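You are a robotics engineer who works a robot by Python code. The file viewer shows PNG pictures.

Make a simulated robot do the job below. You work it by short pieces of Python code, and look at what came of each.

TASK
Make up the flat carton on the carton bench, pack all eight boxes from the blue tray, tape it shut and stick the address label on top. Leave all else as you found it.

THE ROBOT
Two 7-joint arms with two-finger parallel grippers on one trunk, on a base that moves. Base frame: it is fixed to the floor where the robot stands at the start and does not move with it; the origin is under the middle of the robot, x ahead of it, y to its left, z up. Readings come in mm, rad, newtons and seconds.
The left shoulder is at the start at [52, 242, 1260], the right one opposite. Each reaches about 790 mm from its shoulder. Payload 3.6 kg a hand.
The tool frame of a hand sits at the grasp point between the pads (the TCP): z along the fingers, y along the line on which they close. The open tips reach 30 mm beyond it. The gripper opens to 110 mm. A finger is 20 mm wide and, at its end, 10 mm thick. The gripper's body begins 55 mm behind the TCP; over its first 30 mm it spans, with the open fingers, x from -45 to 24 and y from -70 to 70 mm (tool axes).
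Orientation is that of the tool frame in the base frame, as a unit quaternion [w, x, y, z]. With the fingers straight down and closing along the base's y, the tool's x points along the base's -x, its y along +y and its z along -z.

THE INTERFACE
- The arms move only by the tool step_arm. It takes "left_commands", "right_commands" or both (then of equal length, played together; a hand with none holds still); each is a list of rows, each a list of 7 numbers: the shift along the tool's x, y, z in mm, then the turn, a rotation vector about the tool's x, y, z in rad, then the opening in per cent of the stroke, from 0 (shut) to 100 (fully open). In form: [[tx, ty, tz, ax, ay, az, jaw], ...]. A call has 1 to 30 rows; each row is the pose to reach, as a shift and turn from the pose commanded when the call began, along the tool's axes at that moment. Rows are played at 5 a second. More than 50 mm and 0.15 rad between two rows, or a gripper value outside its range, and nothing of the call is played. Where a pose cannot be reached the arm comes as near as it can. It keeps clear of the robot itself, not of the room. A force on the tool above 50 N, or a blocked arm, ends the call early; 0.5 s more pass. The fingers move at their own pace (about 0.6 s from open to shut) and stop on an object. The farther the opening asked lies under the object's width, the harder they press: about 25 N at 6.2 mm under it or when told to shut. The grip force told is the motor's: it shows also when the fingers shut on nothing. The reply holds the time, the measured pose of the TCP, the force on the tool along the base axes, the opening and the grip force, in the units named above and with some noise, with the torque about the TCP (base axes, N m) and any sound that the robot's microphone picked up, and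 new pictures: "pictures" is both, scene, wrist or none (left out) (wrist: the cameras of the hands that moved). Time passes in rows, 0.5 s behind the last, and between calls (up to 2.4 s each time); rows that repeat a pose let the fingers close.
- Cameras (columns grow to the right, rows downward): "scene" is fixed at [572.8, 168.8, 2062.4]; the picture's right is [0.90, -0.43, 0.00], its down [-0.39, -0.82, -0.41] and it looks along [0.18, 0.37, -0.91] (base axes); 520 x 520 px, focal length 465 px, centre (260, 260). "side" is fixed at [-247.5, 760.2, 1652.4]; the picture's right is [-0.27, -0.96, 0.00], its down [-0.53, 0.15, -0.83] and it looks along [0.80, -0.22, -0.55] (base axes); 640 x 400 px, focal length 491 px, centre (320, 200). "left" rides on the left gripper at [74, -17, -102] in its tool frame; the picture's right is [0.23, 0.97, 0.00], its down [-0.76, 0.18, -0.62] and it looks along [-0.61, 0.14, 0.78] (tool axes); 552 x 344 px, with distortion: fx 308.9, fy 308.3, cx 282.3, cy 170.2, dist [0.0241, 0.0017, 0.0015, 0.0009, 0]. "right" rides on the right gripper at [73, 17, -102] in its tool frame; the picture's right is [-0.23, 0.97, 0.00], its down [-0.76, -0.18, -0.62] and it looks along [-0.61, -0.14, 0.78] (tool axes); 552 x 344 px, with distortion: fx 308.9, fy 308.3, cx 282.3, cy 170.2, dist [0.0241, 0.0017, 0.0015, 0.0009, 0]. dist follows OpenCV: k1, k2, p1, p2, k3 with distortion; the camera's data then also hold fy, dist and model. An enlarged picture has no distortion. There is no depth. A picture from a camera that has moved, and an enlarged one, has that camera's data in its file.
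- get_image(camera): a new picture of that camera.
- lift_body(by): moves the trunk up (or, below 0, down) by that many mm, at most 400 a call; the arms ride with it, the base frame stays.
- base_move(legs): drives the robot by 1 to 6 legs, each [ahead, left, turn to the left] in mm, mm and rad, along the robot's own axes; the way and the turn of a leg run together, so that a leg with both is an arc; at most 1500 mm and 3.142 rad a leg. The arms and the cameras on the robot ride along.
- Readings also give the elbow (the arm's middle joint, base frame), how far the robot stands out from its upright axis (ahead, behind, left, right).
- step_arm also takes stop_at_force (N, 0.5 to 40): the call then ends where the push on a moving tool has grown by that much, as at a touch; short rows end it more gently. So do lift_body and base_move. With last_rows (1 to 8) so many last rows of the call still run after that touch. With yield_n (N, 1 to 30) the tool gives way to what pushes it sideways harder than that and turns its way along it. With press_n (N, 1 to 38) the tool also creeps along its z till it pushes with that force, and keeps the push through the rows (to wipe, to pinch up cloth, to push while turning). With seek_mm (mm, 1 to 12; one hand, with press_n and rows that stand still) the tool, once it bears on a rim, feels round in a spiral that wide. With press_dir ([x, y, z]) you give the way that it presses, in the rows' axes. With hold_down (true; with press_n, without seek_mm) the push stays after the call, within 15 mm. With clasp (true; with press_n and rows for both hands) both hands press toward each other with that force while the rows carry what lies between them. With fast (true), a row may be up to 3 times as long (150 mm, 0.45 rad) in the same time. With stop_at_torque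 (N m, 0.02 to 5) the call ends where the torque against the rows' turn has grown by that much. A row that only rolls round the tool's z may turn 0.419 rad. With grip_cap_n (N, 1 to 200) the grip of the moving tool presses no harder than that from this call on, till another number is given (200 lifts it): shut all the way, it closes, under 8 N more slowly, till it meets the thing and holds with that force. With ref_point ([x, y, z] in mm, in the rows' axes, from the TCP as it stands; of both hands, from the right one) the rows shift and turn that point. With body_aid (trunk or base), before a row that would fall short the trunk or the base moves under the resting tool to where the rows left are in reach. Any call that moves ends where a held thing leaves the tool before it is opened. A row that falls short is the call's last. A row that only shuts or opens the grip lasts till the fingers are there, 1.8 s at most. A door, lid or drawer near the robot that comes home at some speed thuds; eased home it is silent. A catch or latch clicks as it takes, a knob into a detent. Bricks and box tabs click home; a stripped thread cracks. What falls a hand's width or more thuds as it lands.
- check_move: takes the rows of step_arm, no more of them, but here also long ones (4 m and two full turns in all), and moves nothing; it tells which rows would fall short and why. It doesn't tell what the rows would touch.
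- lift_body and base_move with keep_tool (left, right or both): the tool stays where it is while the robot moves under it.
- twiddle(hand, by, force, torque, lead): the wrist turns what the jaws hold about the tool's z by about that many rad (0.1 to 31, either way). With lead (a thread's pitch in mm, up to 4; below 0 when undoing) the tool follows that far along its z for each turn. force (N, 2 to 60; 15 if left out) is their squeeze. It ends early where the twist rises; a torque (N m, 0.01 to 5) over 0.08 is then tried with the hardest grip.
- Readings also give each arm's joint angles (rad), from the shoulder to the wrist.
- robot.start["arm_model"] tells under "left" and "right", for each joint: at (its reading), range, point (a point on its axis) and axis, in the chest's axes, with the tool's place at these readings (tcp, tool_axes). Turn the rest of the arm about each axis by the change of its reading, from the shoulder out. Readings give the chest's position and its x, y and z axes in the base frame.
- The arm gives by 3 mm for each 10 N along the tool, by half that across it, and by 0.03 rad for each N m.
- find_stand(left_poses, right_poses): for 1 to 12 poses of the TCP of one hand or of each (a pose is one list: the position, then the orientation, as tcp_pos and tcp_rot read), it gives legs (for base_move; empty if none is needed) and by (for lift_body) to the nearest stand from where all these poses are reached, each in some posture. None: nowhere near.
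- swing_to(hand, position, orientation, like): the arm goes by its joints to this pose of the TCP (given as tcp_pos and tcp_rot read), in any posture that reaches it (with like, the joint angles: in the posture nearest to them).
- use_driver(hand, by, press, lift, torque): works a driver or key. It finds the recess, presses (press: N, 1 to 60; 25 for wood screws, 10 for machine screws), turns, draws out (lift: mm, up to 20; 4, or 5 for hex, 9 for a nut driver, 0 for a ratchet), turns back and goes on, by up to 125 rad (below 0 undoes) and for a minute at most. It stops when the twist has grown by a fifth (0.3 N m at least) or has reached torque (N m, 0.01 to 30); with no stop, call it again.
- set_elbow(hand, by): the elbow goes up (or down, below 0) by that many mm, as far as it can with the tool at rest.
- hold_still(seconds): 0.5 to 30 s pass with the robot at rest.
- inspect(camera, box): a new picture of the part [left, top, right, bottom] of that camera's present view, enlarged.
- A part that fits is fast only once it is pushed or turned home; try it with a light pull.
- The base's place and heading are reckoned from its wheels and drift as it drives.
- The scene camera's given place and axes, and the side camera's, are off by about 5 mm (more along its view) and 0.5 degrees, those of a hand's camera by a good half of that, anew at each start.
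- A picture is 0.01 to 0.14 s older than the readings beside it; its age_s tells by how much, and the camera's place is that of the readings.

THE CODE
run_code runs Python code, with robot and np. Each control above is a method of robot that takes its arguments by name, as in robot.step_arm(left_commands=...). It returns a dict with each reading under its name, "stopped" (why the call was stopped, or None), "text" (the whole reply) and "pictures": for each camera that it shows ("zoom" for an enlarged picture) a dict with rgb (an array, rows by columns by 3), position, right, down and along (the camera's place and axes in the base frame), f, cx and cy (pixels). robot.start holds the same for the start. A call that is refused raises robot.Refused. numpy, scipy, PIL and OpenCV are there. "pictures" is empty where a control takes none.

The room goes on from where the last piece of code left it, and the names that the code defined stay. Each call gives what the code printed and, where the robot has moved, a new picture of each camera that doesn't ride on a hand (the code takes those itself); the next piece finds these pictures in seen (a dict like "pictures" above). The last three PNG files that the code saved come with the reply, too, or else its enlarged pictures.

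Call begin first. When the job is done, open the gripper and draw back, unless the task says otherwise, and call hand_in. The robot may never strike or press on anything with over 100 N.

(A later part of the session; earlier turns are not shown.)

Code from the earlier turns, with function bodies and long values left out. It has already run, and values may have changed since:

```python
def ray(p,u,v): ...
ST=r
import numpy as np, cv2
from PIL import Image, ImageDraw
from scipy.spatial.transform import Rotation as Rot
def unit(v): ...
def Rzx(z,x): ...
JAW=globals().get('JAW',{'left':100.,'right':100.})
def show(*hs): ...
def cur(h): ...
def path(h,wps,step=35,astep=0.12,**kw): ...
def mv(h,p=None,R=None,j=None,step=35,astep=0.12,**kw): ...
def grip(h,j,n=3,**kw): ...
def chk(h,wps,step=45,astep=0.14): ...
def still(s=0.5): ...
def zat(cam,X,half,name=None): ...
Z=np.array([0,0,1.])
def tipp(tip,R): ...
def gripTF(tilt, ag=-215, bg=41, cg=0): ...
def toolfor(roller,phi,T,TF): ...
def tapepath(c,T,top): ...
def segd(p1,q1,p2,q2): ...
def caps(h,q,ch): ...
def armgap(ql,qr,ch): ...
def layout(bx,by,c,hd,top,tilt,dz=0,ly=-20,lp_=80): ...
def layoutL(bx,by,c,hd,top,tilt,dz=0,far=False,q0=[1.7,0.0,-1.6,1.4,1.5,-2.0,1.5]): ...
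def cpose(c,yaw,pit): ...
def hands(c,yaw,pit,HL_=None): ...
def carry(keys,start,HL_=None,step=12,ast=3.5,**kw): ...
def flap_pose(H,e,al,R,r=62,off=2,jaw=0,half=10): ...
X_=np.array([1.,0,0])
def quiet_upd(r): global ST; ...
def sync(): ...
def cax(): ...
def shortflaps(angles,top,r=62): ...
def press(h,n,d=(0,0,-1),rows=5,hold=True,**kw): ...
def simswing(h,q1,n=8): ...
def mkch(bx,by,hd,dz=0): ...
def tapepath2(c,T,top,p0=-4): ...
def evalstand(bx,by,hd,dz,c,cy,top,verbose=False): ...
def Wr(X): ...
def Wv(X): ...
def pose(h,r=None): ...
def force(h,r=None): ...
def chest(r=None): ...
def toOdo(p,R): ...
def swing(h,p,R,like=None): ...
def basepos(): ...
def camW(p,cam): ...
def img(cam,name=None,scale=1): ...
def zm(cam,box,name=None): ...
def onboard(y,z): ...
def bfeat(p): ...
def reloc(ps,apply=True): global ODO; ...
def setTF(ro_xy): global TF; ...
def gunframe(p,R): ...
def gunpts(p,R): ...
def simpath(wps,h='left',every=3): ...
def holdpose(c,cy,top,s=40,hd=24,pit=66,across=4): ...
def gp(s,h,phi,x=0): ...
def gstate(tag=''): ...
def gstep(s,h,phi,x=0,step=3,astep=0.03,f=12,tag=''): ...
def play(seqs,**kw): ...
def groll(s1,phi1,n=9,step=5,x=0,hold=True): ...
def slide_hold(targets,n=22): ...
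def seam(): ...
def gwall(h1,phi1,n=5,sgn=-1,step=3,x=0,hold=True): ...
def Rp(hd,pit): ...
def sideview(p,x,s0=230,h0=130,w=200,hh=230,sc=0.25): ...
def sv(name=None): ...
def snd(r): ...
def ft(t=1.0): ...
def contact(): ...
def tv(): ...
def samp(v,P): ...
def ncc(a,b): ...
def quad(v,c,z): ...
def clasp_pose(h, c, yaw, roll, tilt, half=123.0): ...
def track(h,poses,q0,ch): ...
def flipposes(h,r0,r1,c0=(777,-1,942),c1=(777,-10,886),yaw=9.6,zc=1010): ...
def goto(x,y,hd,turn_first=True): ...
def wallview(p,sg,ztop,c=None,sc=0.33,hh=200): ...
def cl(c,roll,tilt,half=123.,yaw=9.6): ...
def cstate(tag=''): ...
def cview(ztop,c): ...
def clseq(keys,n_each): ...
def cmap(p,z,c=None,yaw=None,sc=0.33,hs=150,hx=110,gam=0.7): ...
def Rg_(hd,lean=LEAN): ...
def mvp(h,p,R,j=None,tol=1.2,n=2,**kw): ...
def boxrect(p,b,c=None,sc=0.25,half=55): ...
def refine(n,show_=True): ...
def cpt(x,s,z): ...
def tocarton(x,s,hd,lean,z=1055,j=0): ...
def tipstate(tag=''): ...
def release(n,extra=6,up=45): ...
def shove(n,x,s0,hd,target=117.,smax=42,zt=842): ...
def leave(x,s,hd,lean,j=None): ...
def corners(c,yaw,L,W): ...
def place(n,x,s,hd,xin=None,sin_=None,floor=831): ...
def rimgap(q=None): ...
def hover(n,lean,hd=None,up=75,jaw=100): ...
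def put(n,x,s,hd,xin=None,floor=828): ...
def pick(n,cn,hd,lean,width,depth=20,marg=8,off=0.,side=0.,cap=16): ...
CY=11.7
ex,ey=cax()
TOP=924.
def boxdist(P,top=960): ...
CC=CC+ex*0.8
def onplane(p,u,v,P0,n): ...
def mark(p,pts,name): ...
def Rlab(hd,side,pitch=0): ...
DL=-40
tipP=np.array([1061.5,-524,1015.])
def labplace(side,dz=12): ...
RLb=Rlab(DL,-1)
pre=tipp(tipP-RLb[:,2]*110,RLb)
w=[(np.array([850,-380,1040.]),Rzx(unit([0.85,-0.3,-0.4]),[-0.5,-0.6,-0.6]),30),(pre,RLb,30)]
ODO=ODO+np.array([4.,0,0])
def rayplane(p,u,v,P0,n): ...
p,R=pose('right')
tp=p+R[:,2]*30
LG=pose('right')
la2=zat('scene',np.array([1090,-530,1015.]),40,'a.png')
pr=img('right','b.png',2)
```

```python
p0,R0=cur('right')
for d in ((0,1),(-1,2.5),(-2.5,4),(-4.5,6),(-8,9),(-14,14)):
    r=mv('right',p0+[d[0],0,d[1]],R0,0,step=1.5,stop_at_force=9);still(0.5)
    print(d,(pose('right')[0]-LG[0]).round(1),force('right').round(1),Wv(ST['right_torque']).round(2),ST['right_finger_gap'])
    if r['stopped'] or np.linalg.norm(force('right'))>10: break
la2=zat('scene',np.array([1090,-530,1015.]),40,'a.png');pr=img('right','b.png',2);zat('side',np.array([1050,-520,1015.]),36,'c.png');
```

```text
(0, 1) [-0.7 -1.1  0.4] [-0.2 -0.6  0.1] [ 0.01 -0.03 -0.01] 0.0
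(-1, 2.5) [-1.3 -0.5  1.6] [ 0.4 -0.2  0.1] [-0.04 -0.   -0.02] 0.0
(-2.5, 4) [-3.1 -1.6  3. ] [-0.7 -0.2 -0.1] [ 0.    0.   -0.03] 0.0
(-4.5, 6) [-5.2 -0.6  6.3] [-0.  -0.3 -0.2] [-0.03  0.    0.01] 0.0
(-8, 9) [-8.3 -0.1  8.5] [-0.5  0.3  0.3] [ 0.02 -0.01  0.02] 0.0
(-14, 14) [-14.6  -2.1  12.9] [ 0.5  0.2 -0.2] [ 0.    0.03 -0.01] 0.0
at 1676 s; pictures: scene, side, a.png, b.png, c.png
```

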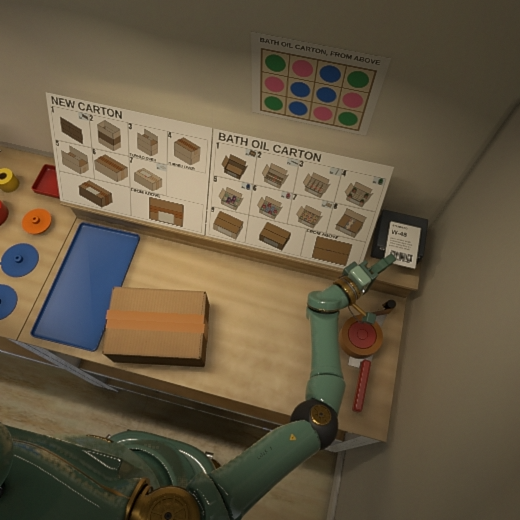

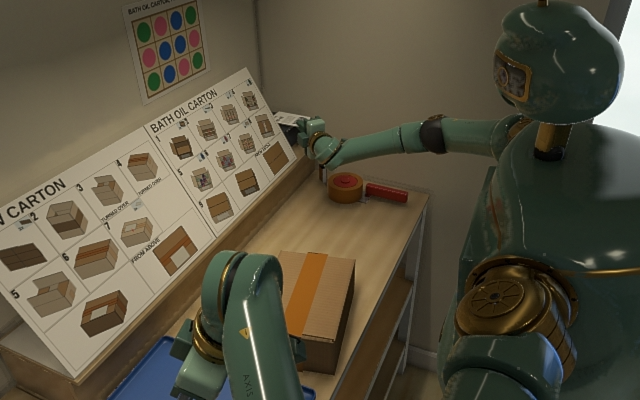

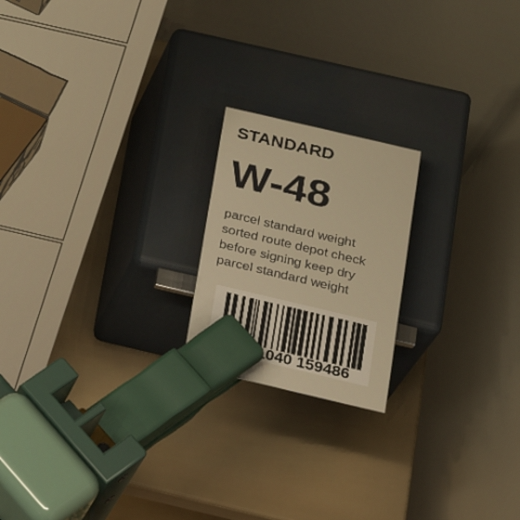

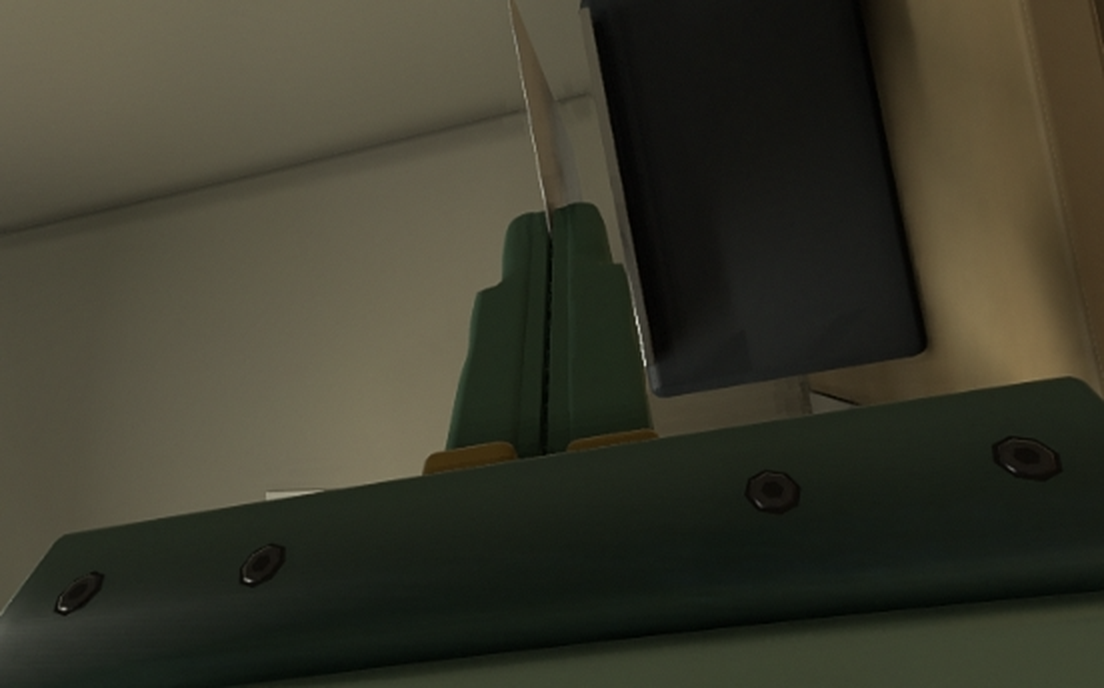

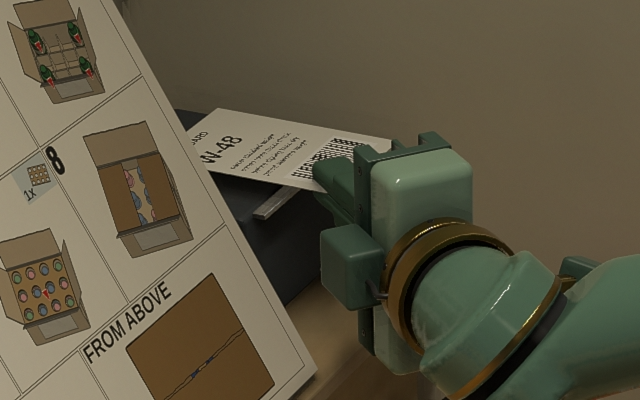

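```python
print(pose('right'),JAW,DL,CC,CY,TOP)
img('scene','s.png',1.5);img('side','d.png',1.5);img('right','r.png',1.5)
```

```text
(array([1024.01, -505.39, 1028.  ]), array([[-0.64,  0.  ,  0.77],
       [-0.77,  0.01, -0.64],
       [-0.01, -1.  , -0.  ]])) {'left': 100, 'right': 0} -40 [772.3   13.17   0.  ] 11.7 924.0
at 1676 s; pictures: s.png, d.png, r.png
```

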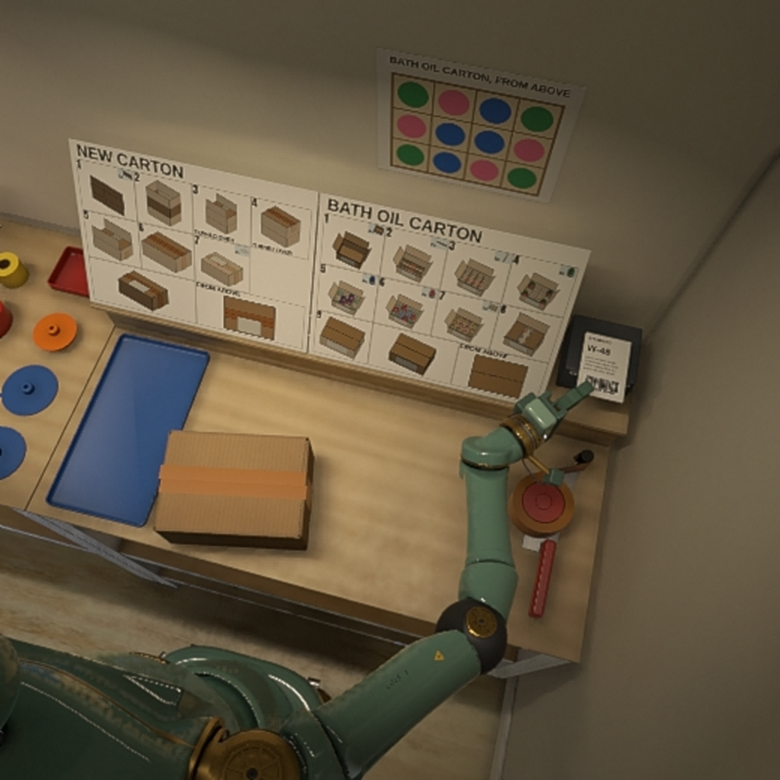

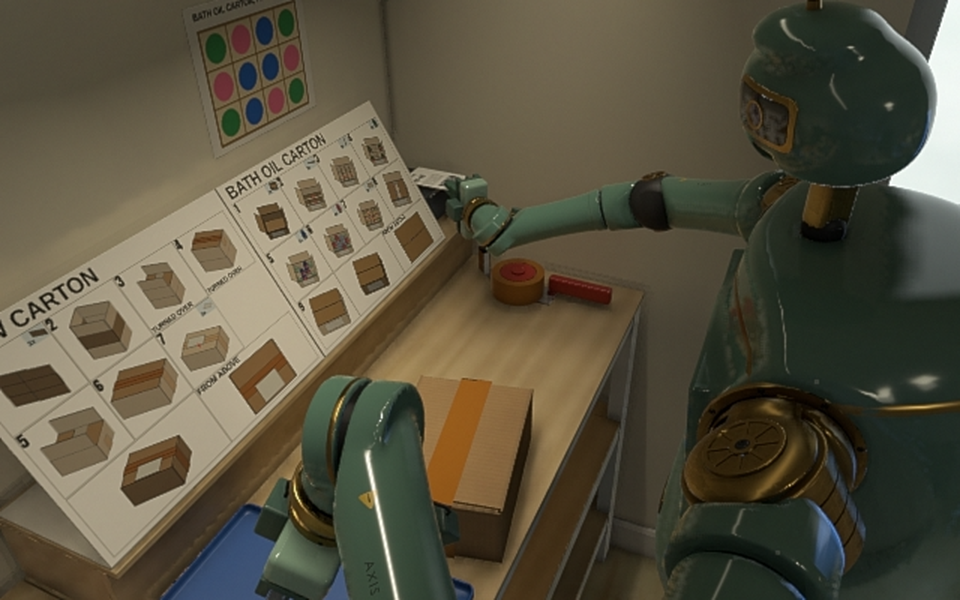

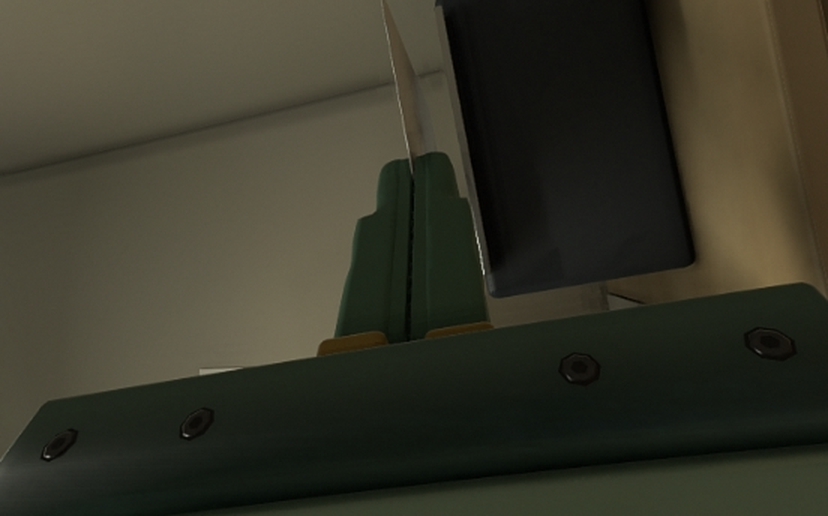

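```python
R=Rlab(-40,-1)
w1=(tipp(tipP-X_*150+Z*30,R),R)
wps=[w1,(np.array([830.,-350,1050]),Rlab(0,-1)),(np.array([740.,-180,1020]),Rlab(40,-1)),labplace(-1,60),labplace(-1,12)]
print(wps)
print(chk('right',wps[:3]))
r=path('right',[w1],step=15);show('right')
zat('scene',np.array([980,-540,1040.]),130,'z.png')
```

```text
[(array([ 888.52, -504.72, 1045.5 ]), array([[-0.64,  0.  ,  0.77],
       [-0.77,  0.  , -0.64],
       [ 0.  , -1.  ,  0.  ]])), (array([ 830., -350., 1050.]), array([[ 0.,  0.,  1.],
       [-1.,  0.,  0.],
       [ 0., -1.,  0.]])), (array([ 740., -180., 1020.]), array([[ 0.64,  0.  ,  0.77],
       [-0.77,  0.  ,  0.64],
       [ 0.  , -1.  ,  0.  ]])), (array([705.89, -68.47, 984.5 ]), array([[ 0.88,  0.  ,  0.47],
       [-0.47,  0.  ,  0.88],
       [ 0.  , -1.  ,  0.  ]])), (array([705.89, -68.47, 936.5 ]), array([[ 0.88,  0.  ,  0.47],
       [-0.47,  0.  ,  0.88],
       [ 0.  , -1.  ,  0.  ]]))]
every row is in reach
R p [ 887.9 -503.3 1045. ] z [0.767, -0.642, -0.002] x [-0.642, -0.767, -0.004] F [-0.3  0.2 -0.4] T [-0.01 -0.02  0.  ] gap 0.0 g 23.1 elb [ 498. -497. 1158.] q [ 1.02  1.21 -1.38  1.71  0.01 -1.48  0.83]
at 1678 s; pictures: scene, side, z.png
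```

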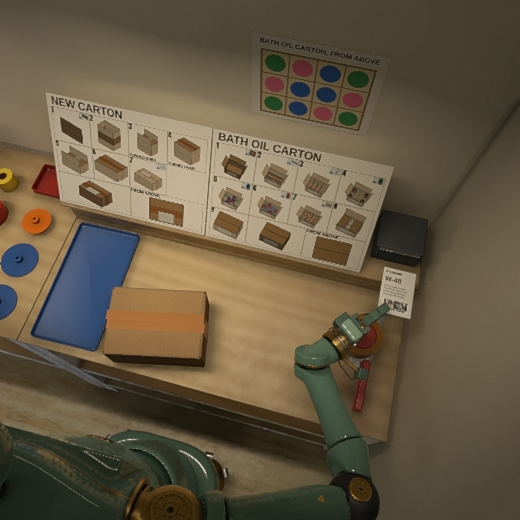

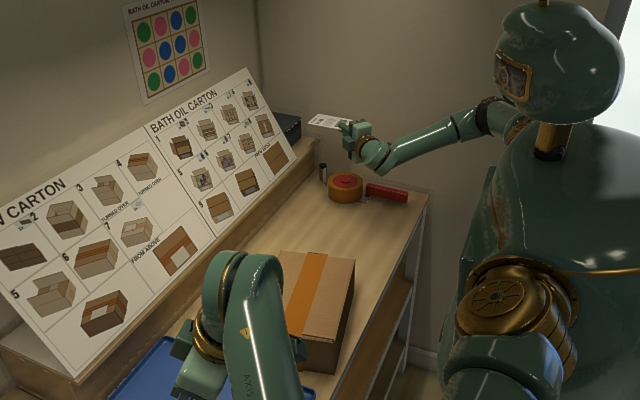

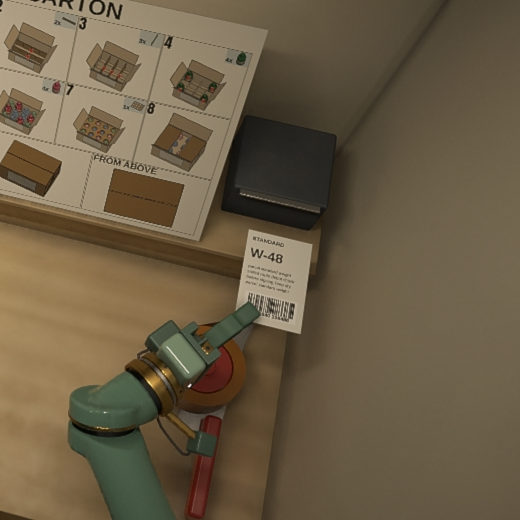

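```python
print(chk('right',wps[1:4]))
r=path('right',wps[1:3],step=25,astep=0.08);show('right')
print(chk('right',wps[3:]))
```

```text
every row is in reach
R p [ 739.3 -178.6 1019. ] z [0.77, 0.638, 0.006] x [0.638, -0.77, -0.003] F [0.4 0.2 0.6] T [-0.02 -0.01  0.01] gap 0.0 g 23.1 elb [ 453. -513. 1169.] q [ 0.9   1.35 -1.61  2.24 -1.38 -0.71  1.14]
every row is in reach
at 1682 s; pictures: scene, side
```

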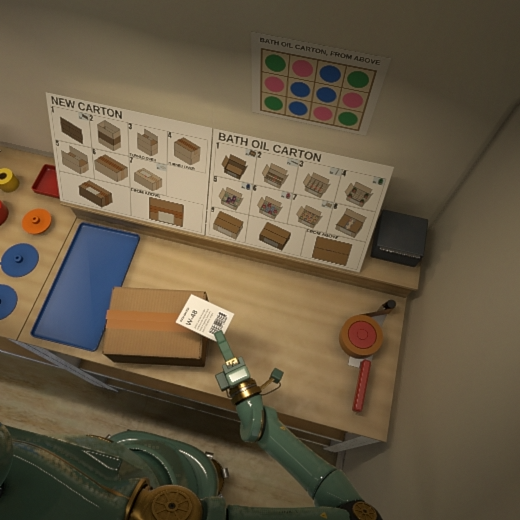

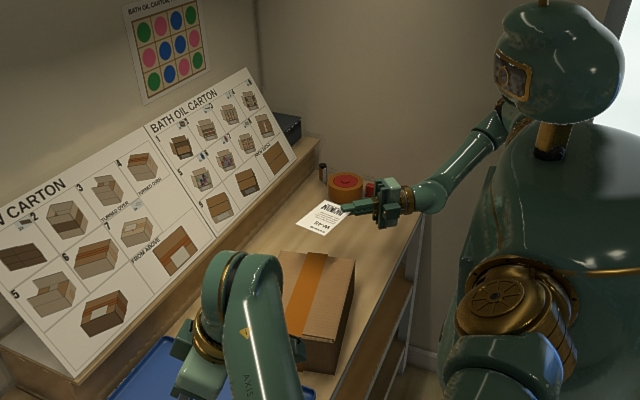

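```python
p,R=labplace(-1,60)
r=path('right',[(p+np.array([0,0,25]),R),(p,R)],step=20,astep=0.08,stop_at_force=8);show('right')
zm('scene',[60,155,210,240],'z1.png')
zat('scene',cpt(-20,0,TOP),60,'z2.png')
img('right','r.png',1.5)
```

```text
R p [706.4 -66.4 985.6] z [0.479, 0.878, 0.003] x [0.878, -0.479, 0.001] F [ 0.2  0.6 -0.1] T [-0.04 -0.02  0.03] gap 0.0 g 23.2 elb [ 516. -477. 1124.] q [ 0.98  1.08 -1.74  2.14 -1.76 -0.54  1.31]
at 1689 s; pictures: scene, side, z1.png, z2.png, r.png
```

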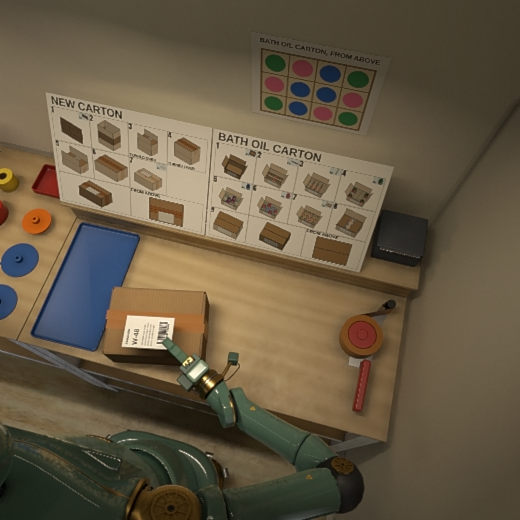

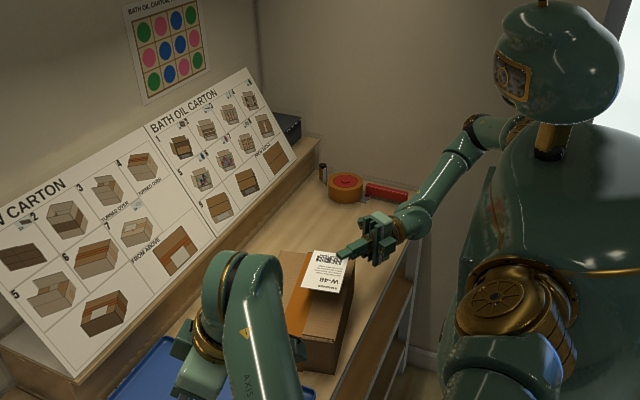

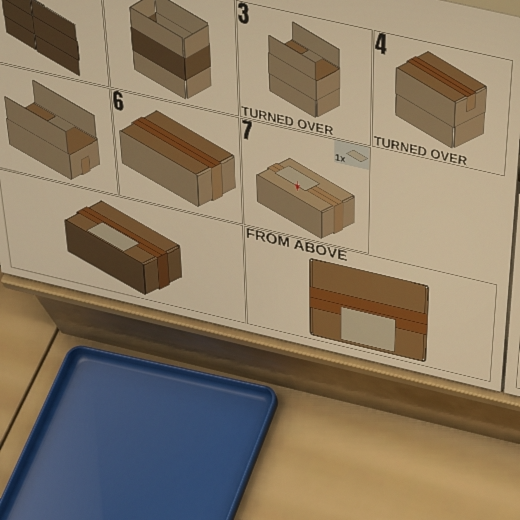

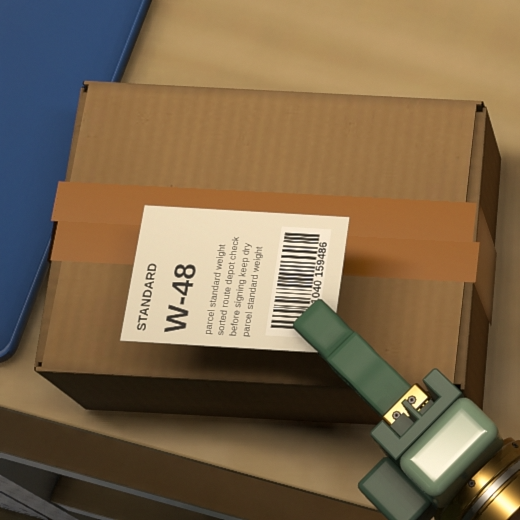

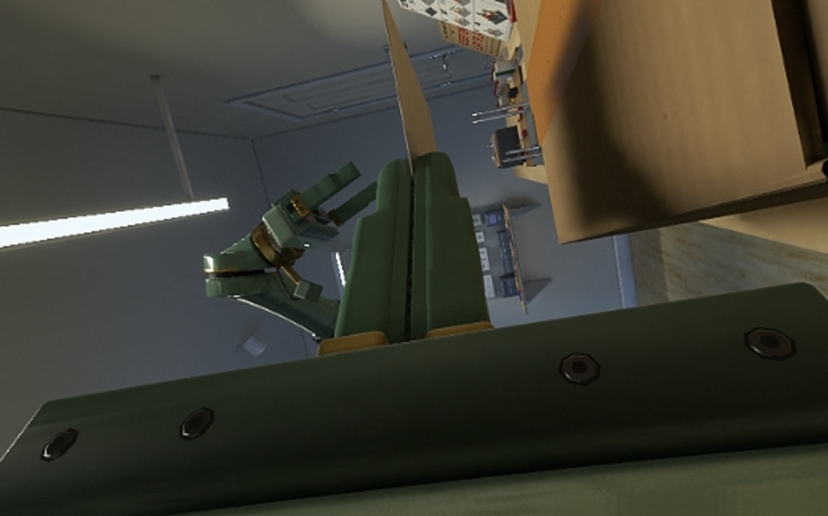

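```python
p,R=labplace(-1,25)
r=mv('right',p,R,step=8,stop_at_force=4);show('right')
pz=zat('scene',cpt(-10,0,TOP),62)
zl=pose('right')[0][2]
Image.fromarray(cmap(pz,TOP)).save('c1.png');Image.fromarray(cmap(pz,zl)).save('c2.png')
img('right','r.png',1.5)
```

```text
R p [706.  -67.1 950. ] z [0.477, 0.879, 0.003] x [0.879, -0.477, -0.002] F [-0.4 -0.5  0.7] T [ 0.03 -0.03  0.03] gap 0.0 g 22.9 elb [ 520. -469. 1104.] q [ 0.94  1.02 -1.77  2.03 -1.83 -0.62  1.39]
at 1690 s; pictures: scene, side, c1.png, c2.png, r.png
```

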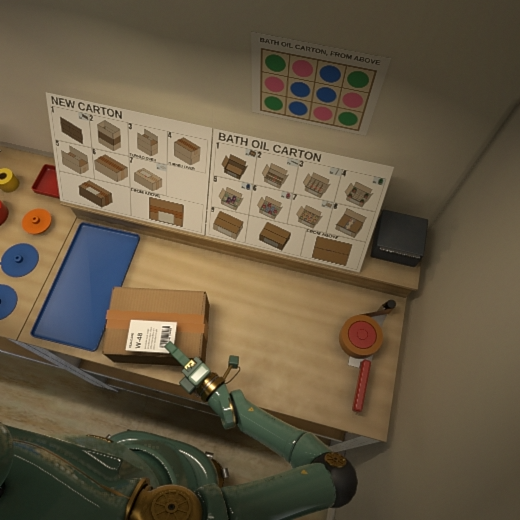

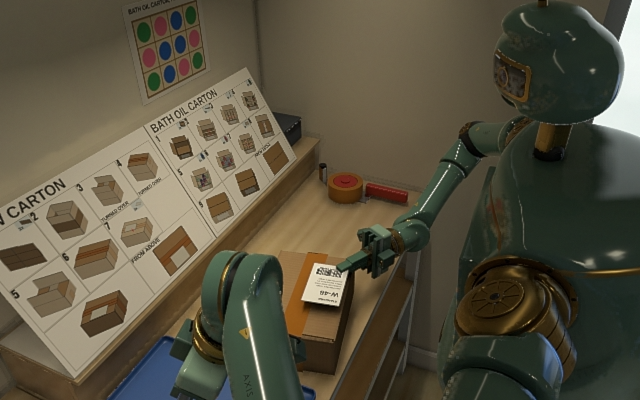

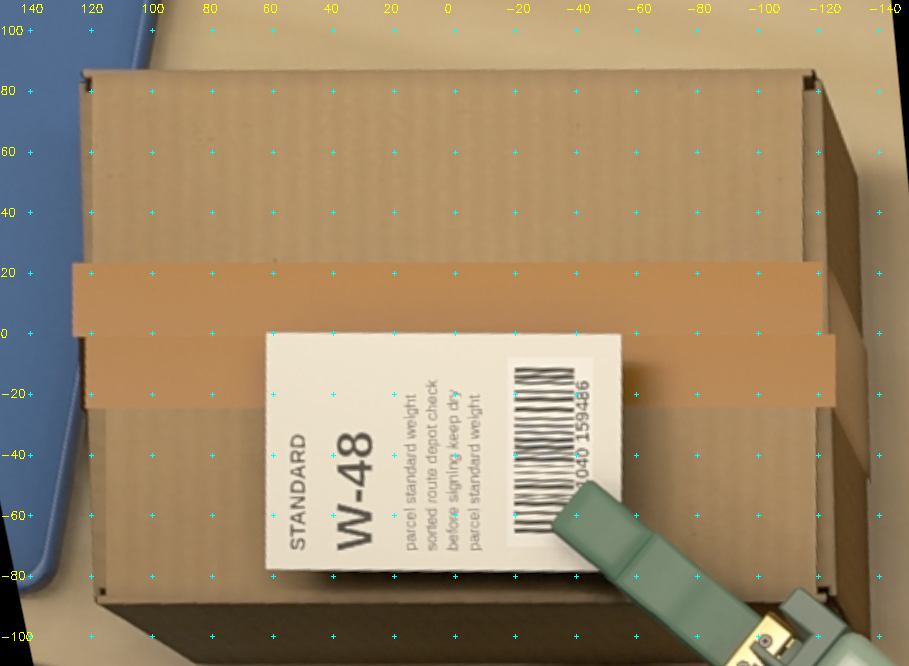

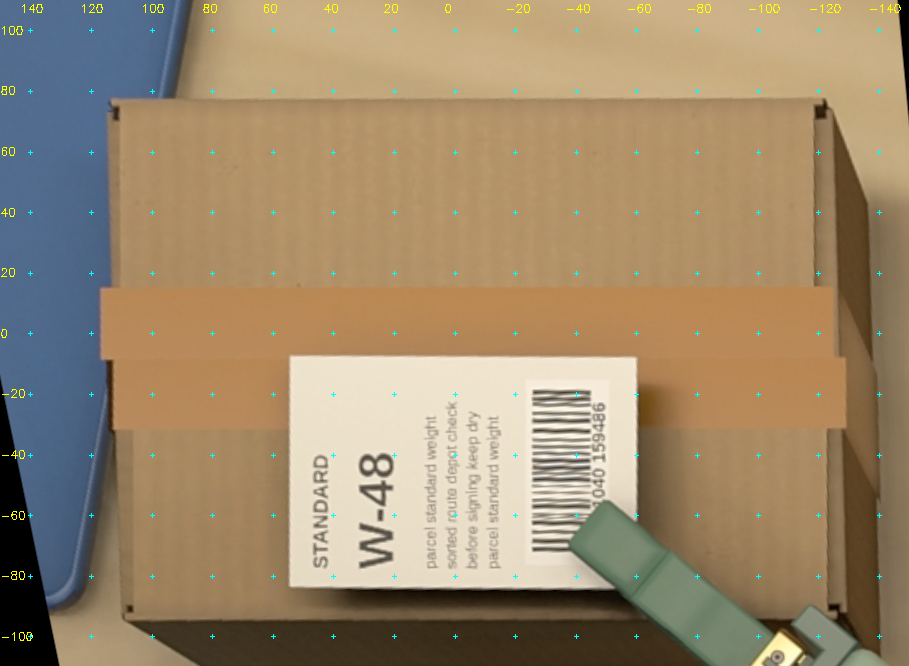

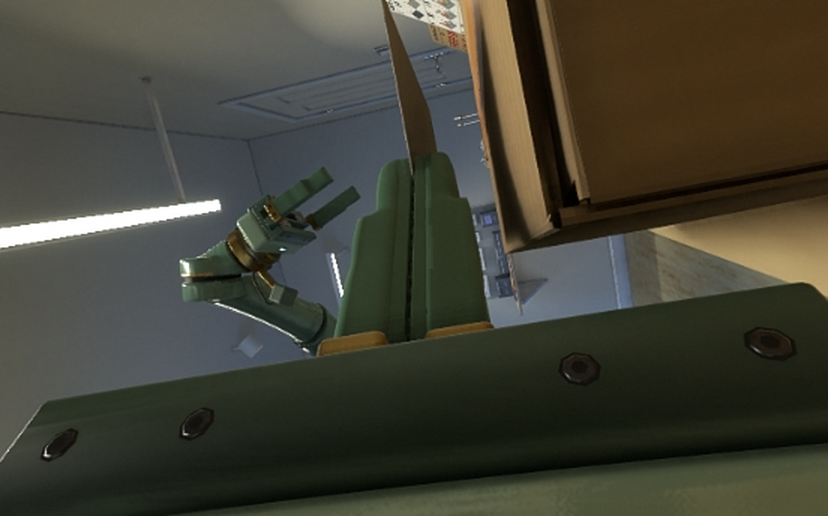

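```python
show('left')
pl,Rl=pose('left')
for hd in [CY-90,CY-60,CY-30,CY,CY+30,CY+90]:
  for pit in [0,15]:
    R=Rp(hd,pit);tp=tipp(cpt(-44,45,TOP),R)
    ang=np.degrees(np.linalg.norm(Rot.from_matrix(Rl.T@R).as_rotvec()))
    try: t=chk('left',[(tp+np.array([0,60,130]),R),(tp+Z*40,R),(tp,R)])
    except Exception as e: t=str(e)
    print(round(hd),pit,round(ang),np.round(R[:,2],2),np.round(R[:,0],2),t[:150])
```

```text
L p [ 726.8  412.  1133.4] z [0.401, 0.102, -0.91] x [-0.889, -0.195, -0.414] F [ 0.4  0.  -0.1] T [0.01 0.02 0.  ] gap 109.9 g 0.0 elb [ 443.  574. 1227.] q [ 1.13  1.46 -0.73  2.32  2.01 -1.99  1.67]
-78 0 93 [ 0.  0. -1.] [-0.2   0.98  0.  ] every row is in reach
-78 15 91 [ 0.05 -0.25 -0.97] [-0.2   0.95 -0.26] every row is in reach
-48 0 65 [ 0.  0. -1.] [-0.67  0.75  0.  ] every row is in reach
-48 15 62 [ 0.17 -0.19 -0.97] [-0.64  0.72 -0.26] every row is in reach
-18 0 39 [ 0.  0. -1.] [-0.95  0.31  0.  ] every row is in reach
-18 15 32 [ 0.25 -0.08 -0.97] [-0.92  0.3  -0.26] every row is in reach
12 0 24 [ 0.  0. -1.] [-0.98 -0.2   0.  ] every row is in reach
12 15 10 [ 0.25  0.05 -0.97] [-0.95 -0.2  -0.26] every row is in reach
42 0 38 [ 0.  0. -1.] [-0.75 -0.67  0.  ] every row is in reach
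42 15 31 [ 0.19  0.17 -0.97] [-0.72 -0.64 -0.26] every row is in reach
102 0 92 [ 0.  0. -1.] [ 0.2  -0.98  0.  ] left hand would fall short: row 16 (row 16: joint 3, 7 at its end (1 is at the shoulder); short by 38.0 mm and 0.0 rad; another posture of the arm rea
102 15 89 [-0.05  0.25 -0.97] [ 0.2  -0.95 -0.26] left hand would fall short: row 12, 13, 14, 15, 16 (row 12: joint 3, 5, 7 at its end (1 is at the shoulder); short by 14.0 mm and 0.07 rad; another po
at 1690 s; pictures: scene, side
```

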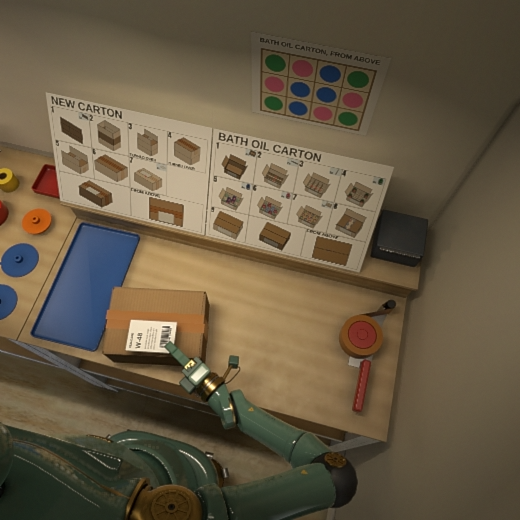

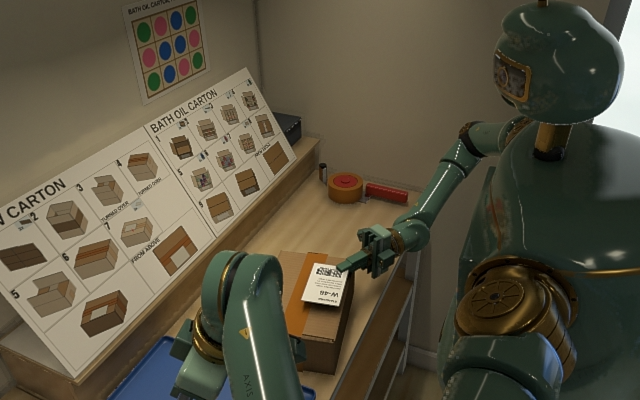

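```python
p0,R0=labplace(-1,0)
tip0=p0+R0[:,2]*30+ex*2+ey*2.5
def labtilt(th,h):
    R=Rot.from_rotvec(-ex*np.radians(th)).as_matrix()@R0
    return tipp(np.r_[tip0[:2],TOP+h],R),R
p,R=labtilt(7,24)
r=mvp('right',p,R,step=6,astep=0.04);show('right')
p,R=labtilt(7,16)
r=mv('right',p,R,step=2,stop_at_force=2.5);show('right')
img('right','r.png',1.5)
zat('side',cpt(-44,0,TOP),40,'z1.png')
pz=zat('scene',cpt(-10,0,TOP),62);Image.fromarray(cmap(pz,TOP)).save('c1.png')
```

```text
R p [707.9 -65.  951. ] z [0.479, 0.872, -0.098] x [0.878, -0.473, 0.078] F [ 0.4  0.2 -0.6] T [ 0.02 -0.02 -0.03] gap 0.0 g 23.5 elb [ 516. -473. 1113.] q [ 0.94  1.05 -1.73  2.09 -1.72 -0.45  1.15]
R p [707.8 -66.2 944.6] z [0.479, 0.872, -0.098] x [0.878, -0.473, 0.078] F [-1.1  0.2 -0.7] T [ 0.02 -0.02  0.04] gap 0.0 g 23.2 elb [ 519. -473. 1110.] q [ 0.94  1.04 -1.74  2.07 -1.74 -0.47  1.18]
at 1693 s; pictures: scene, side, r.png, z1.png, c1.png
```

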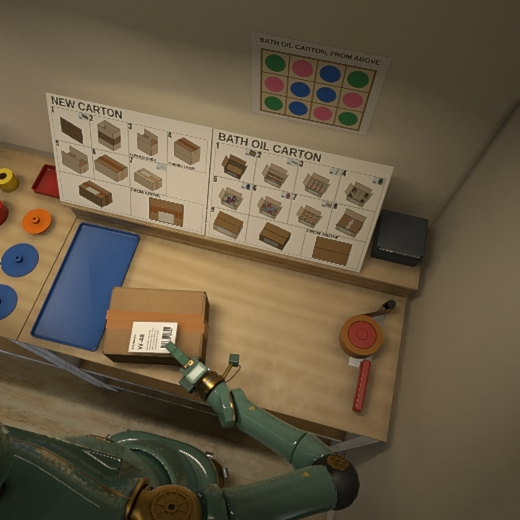

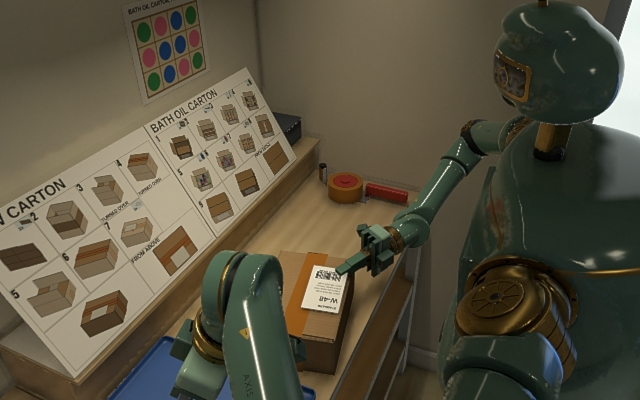

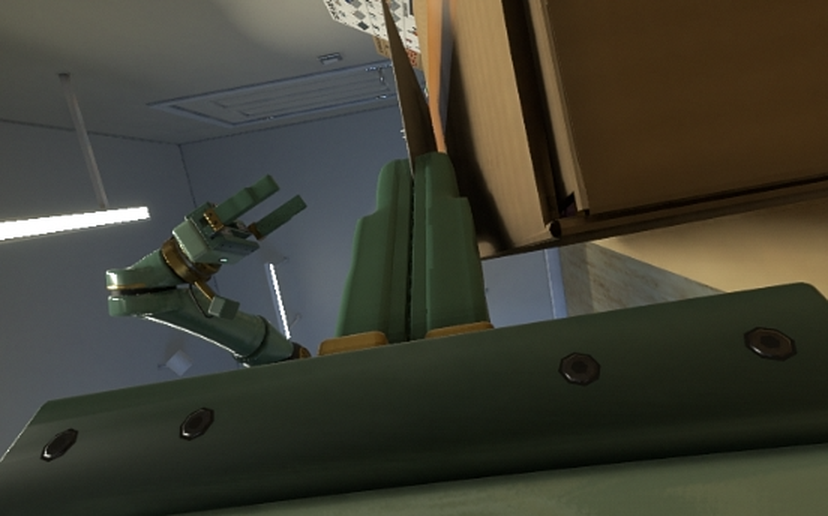

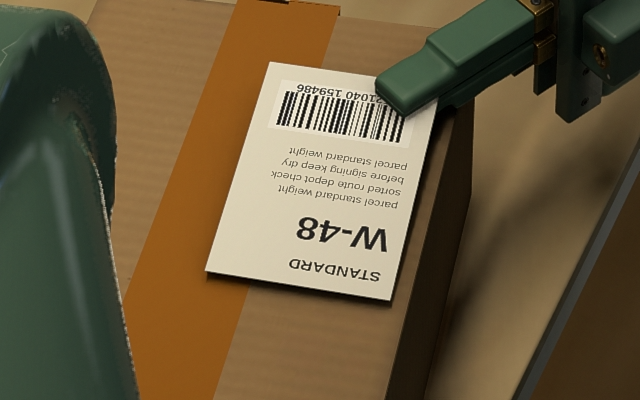

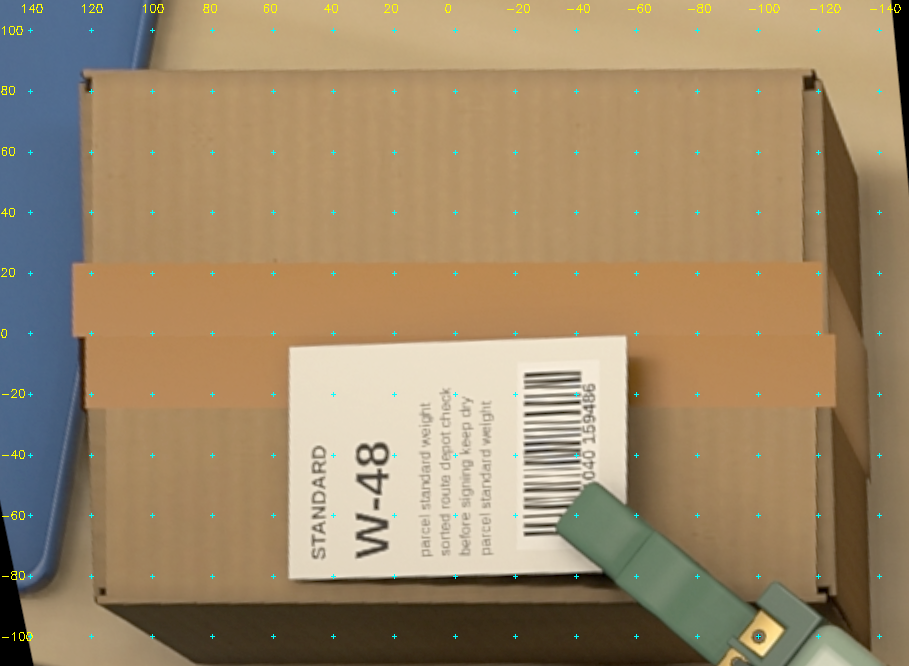

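```python
p,R=labtilt(7,11.5)
r=mv('right',p,R,step=1,stop_at_force=2.5);show('right')
r=still(1.0);show('right')
img('right','r.png',1.5)
zat('side',cpt(-44,0,TOP),40,'z1.png')
pz=zat('scene',cpt(-10,0,TOP),62);Image.fromarray(cmap(pz,TOP)).save('c1.png')
```

```text
R p [707.  -65.7 941.3] z [0.479, 0.872, -0.098] x [0.878, -0.473, 0.078] F [ 0.3 -0.   1.4] T [ 0.01 -0.01  0.  ] gap 0.0 g 23.0 elb [ 516. -470. 1108.] q [ 0.94  1.03 -1.74  2.05 -1.76 -0.48  1.19]
R p [707.  -65.7 941.1] z [0.479, 0.872, -0.098] x [0.878, -0.473, 0.078] F [0.4 0.6 1.9] T [ 0.04 -0.    0.  ] gap 0.0 g 22.7 elb [ 516. -470. 1108.] q [ 0.94  1.03 -1.74  2.05 -1.76 -0.48  1.19]
at 1695 s; pictures: scene, side, r.png, z1.png, c1.png
```

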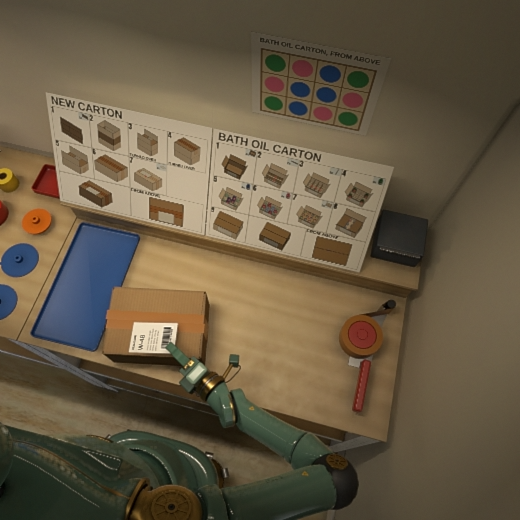

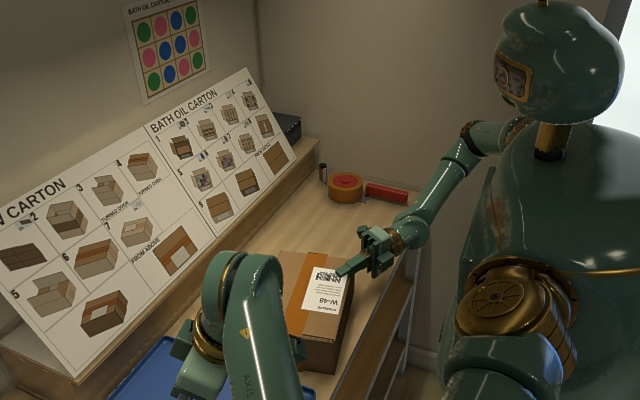

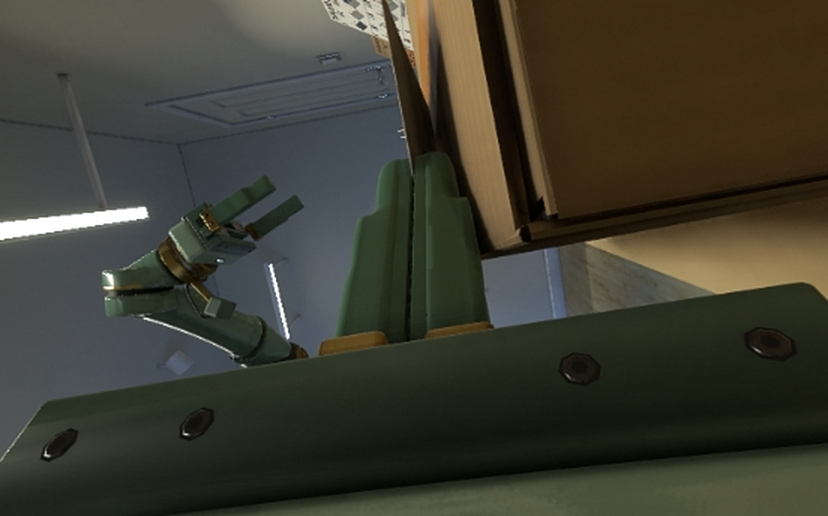

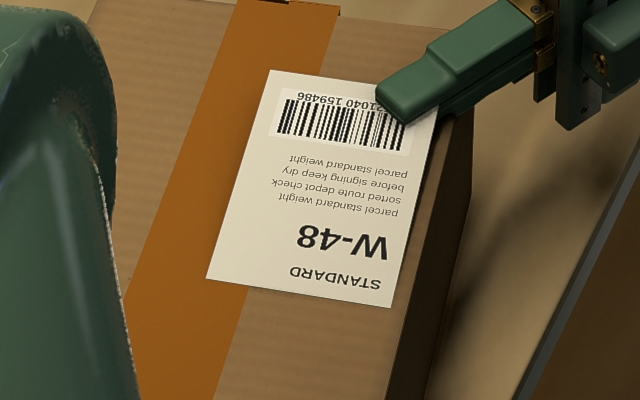

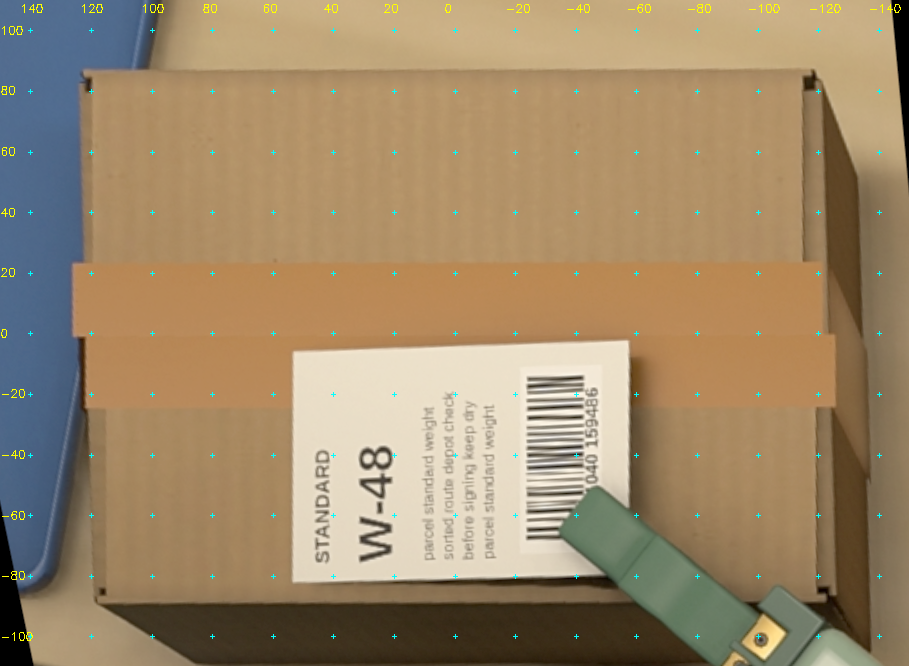

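```python
RL=Rp(CY-90,0)
tl=tipp(cpt(-44,51,TOP),RL)
w=[(tl+ey*110+Z*150,RL,0),(tl+Z*40,RL,0)]
print(chk('left',w))
r=path('left',w,step=25,astep=0.1);show('left','right')
r=mvp('left',tl+Z*12,RL,step=10);show('left','right')
img('left','l.png',1.5);img('right','r.png',1.5)
zat('side',cpt(-44,0,TOP),60,'z1.png')
```

```text
every row is in reach
L p [719.3  53.5 992.3] z [0.001, 0.003, -1.0] x [-0.207, 0.978, 0.002] F [-0.7 -0.1  0.2] T [-0.01  0.    0.  ] gap 0.0 g 19.8 elb [ 671.  322. 1117.] q [ 1.24  0.27 -1.28  1.88  2.08 -2.34  1.01]
R p [707.3 -65.8 941.1] z [0.479, 0.872, -0.098] x [0.878, -0.473, 0.078] F [0.4 0.  2. ] T [0.04 0.01 0.02] gap 0.0 g 22.8 elb [ 523. -467. 1113.] q [ 0.97  1.03 -1.78  2.06 -1.73 -0.5   1.18]
L p [719.2  54.2 966. ] z [0.002, 0.001, -1.0] x [-0.209, 0.978, 0.0] F [-0.3 -0.1  0.9] T [ 0.   -0.04  0.02] gap 0.0 g 18.9 elb [ 662.  324. 1096.] q [ 1.17  0.27 -1.28  1.87  1.98 -2.32  0.96]
R p [707.3 -65.8 941.1] z [0.479, 0.872, -0.098] x [0.878, -0.473, 0.078] F [-0.1  0.9  1.9] T [ 0.06  0.   -0.02] gap 0.0 g 23.6 elb [ 523. -467. 1113.] q [ 0.97  1.03 -1.78  2.06 -1.73 -0.5   1.18]
at 1701 s; pictures: scene, side, l.png, r.png, z1.png
```

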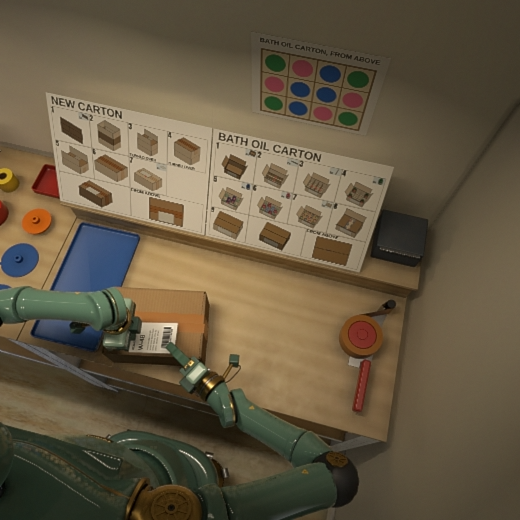

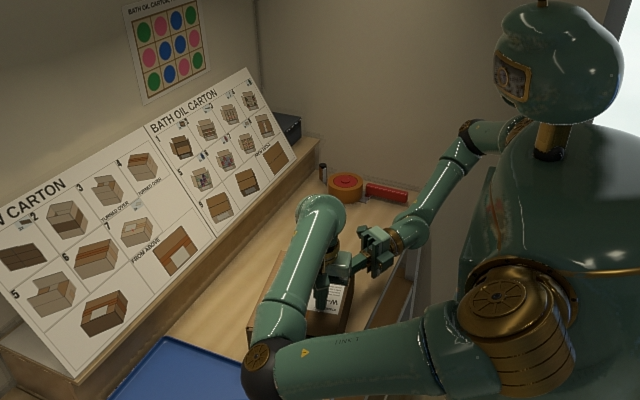

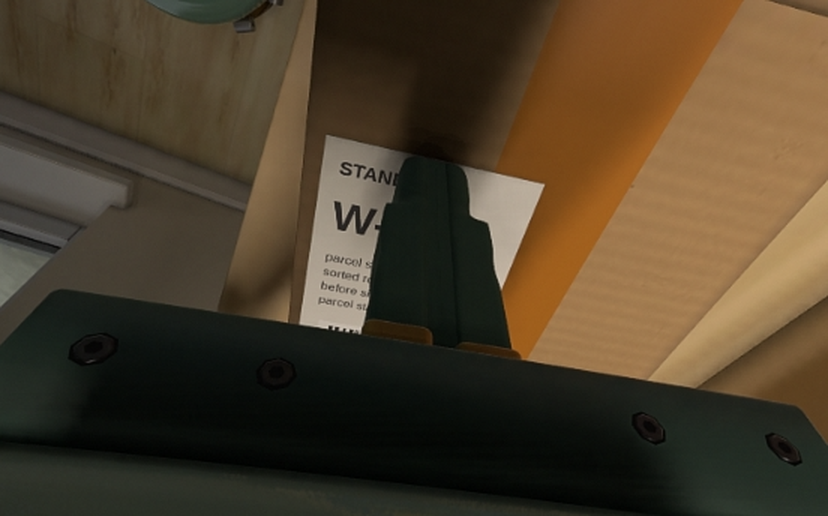

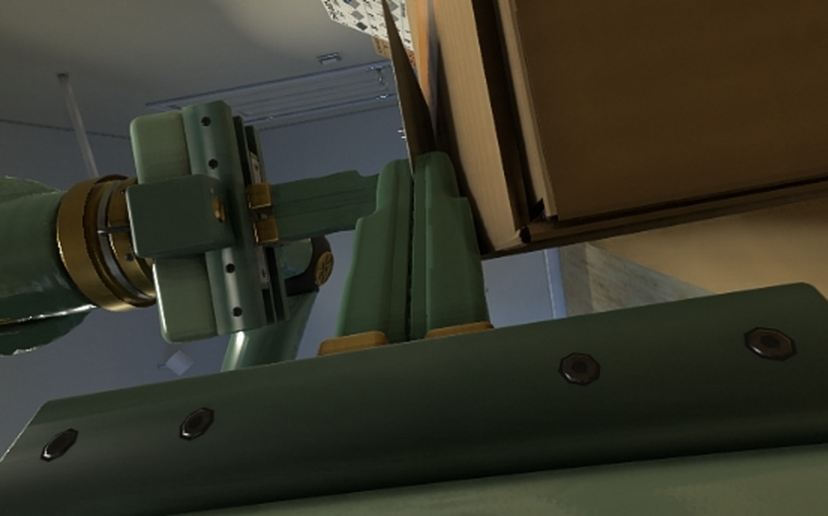

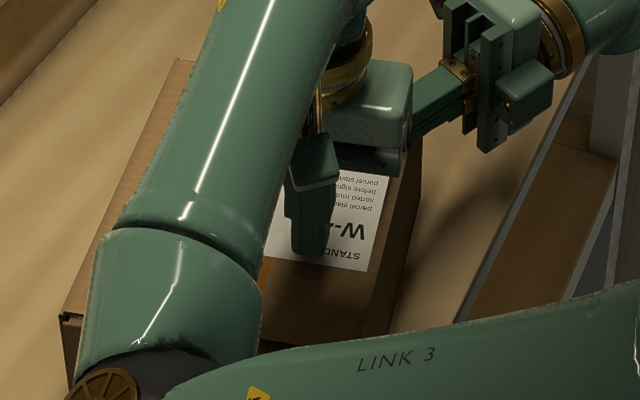

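```python
tl=tipp(cpt(-44,48,TOP),RL)
r=mv('left',tl+Z*6,RL,step=5,stop_at_force=2.5)
r=mv('left',tl-Z*3,RL,step=1.5,stop_at_force=2.0);show('left','right')
r=press('left',4,rows=5);show('left','right');print(r['text'][:300])
img('left','l.png',1.5);img('right','r.png',1.5)
zat('side',cpt(-44,0,TOP),40,'z1.png')
```

```text
STOPPED stopped in row 3 (left hand): the force on the tool changed by as much as was asked; the c
L p [718.6  51.5 956.1] z [0.002, 0.001, -1.0] x [-0.207, 0.978, 0.0] F [-1.   0.3  1.8] T [ 0.03 -0.01  0.02] gap 0.0 g 19.8 elb [ 659.  321. 1087.] q [ 1.14  0.26 -1.28  1.85  1.95 -2.31  0.94]
R p [707.3 -65.8 941.1] z [0.479, 0.873, -0.097] x [0.878, -0.473, 0.075] F [0.1 0.7 1.5] T [ 0.04  0.02 -0.03] gap 0.0 g 22.7 elb [ 523. -467. 1113.] q [ 0.97  1.03 -1.78  2.06 -1.73 -0.5   1.18]
L p [718.6  51.5 955.9] z [0.003, -0.001, -1.0] x [-0.207, 0.978, -0.001] F [-0.7  0.5  5.7] T [-0.06  0.05 -0.01] gap 0.0 g 20.3 elb [ 656.  320. 1087.] q [ 1.14  0.26 -1.28  1.85  1.94 -2.31  0.93]
R p [707.3 -65.8 941.1] z [0.479, 0.872, -0.099] x [0.878, -0.473, 0.078] F [ 1.5 -0.7  1.4] T [ 0.02  0.07 -0.05] gap 0.0 g 23.1 elb [ 523. -467. 1113.] q [ 0.96  1.03 -1.78  2.06 -1.73 -0.5   1.18]
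time_s: 1704.5
left_tcp_pos: [428.9, 574.9, 955.9]
left_tcp_rot: [0.001, 0.245, 0.97, 0.001]
left_ft_force: [-0.8, -0.2, 5.7]
left_mean force: [-1.18, -0.38, 3.36]
left_still pressing with: 4
left_torque: [-0.08, -0.01, -0.01]
left_finger_gap: 0.0
left_gripper_force: 20.3
left_joint angles: [1.143,
at 1705 s; pictures: scene, side, l.png, r.png, z1.png
```

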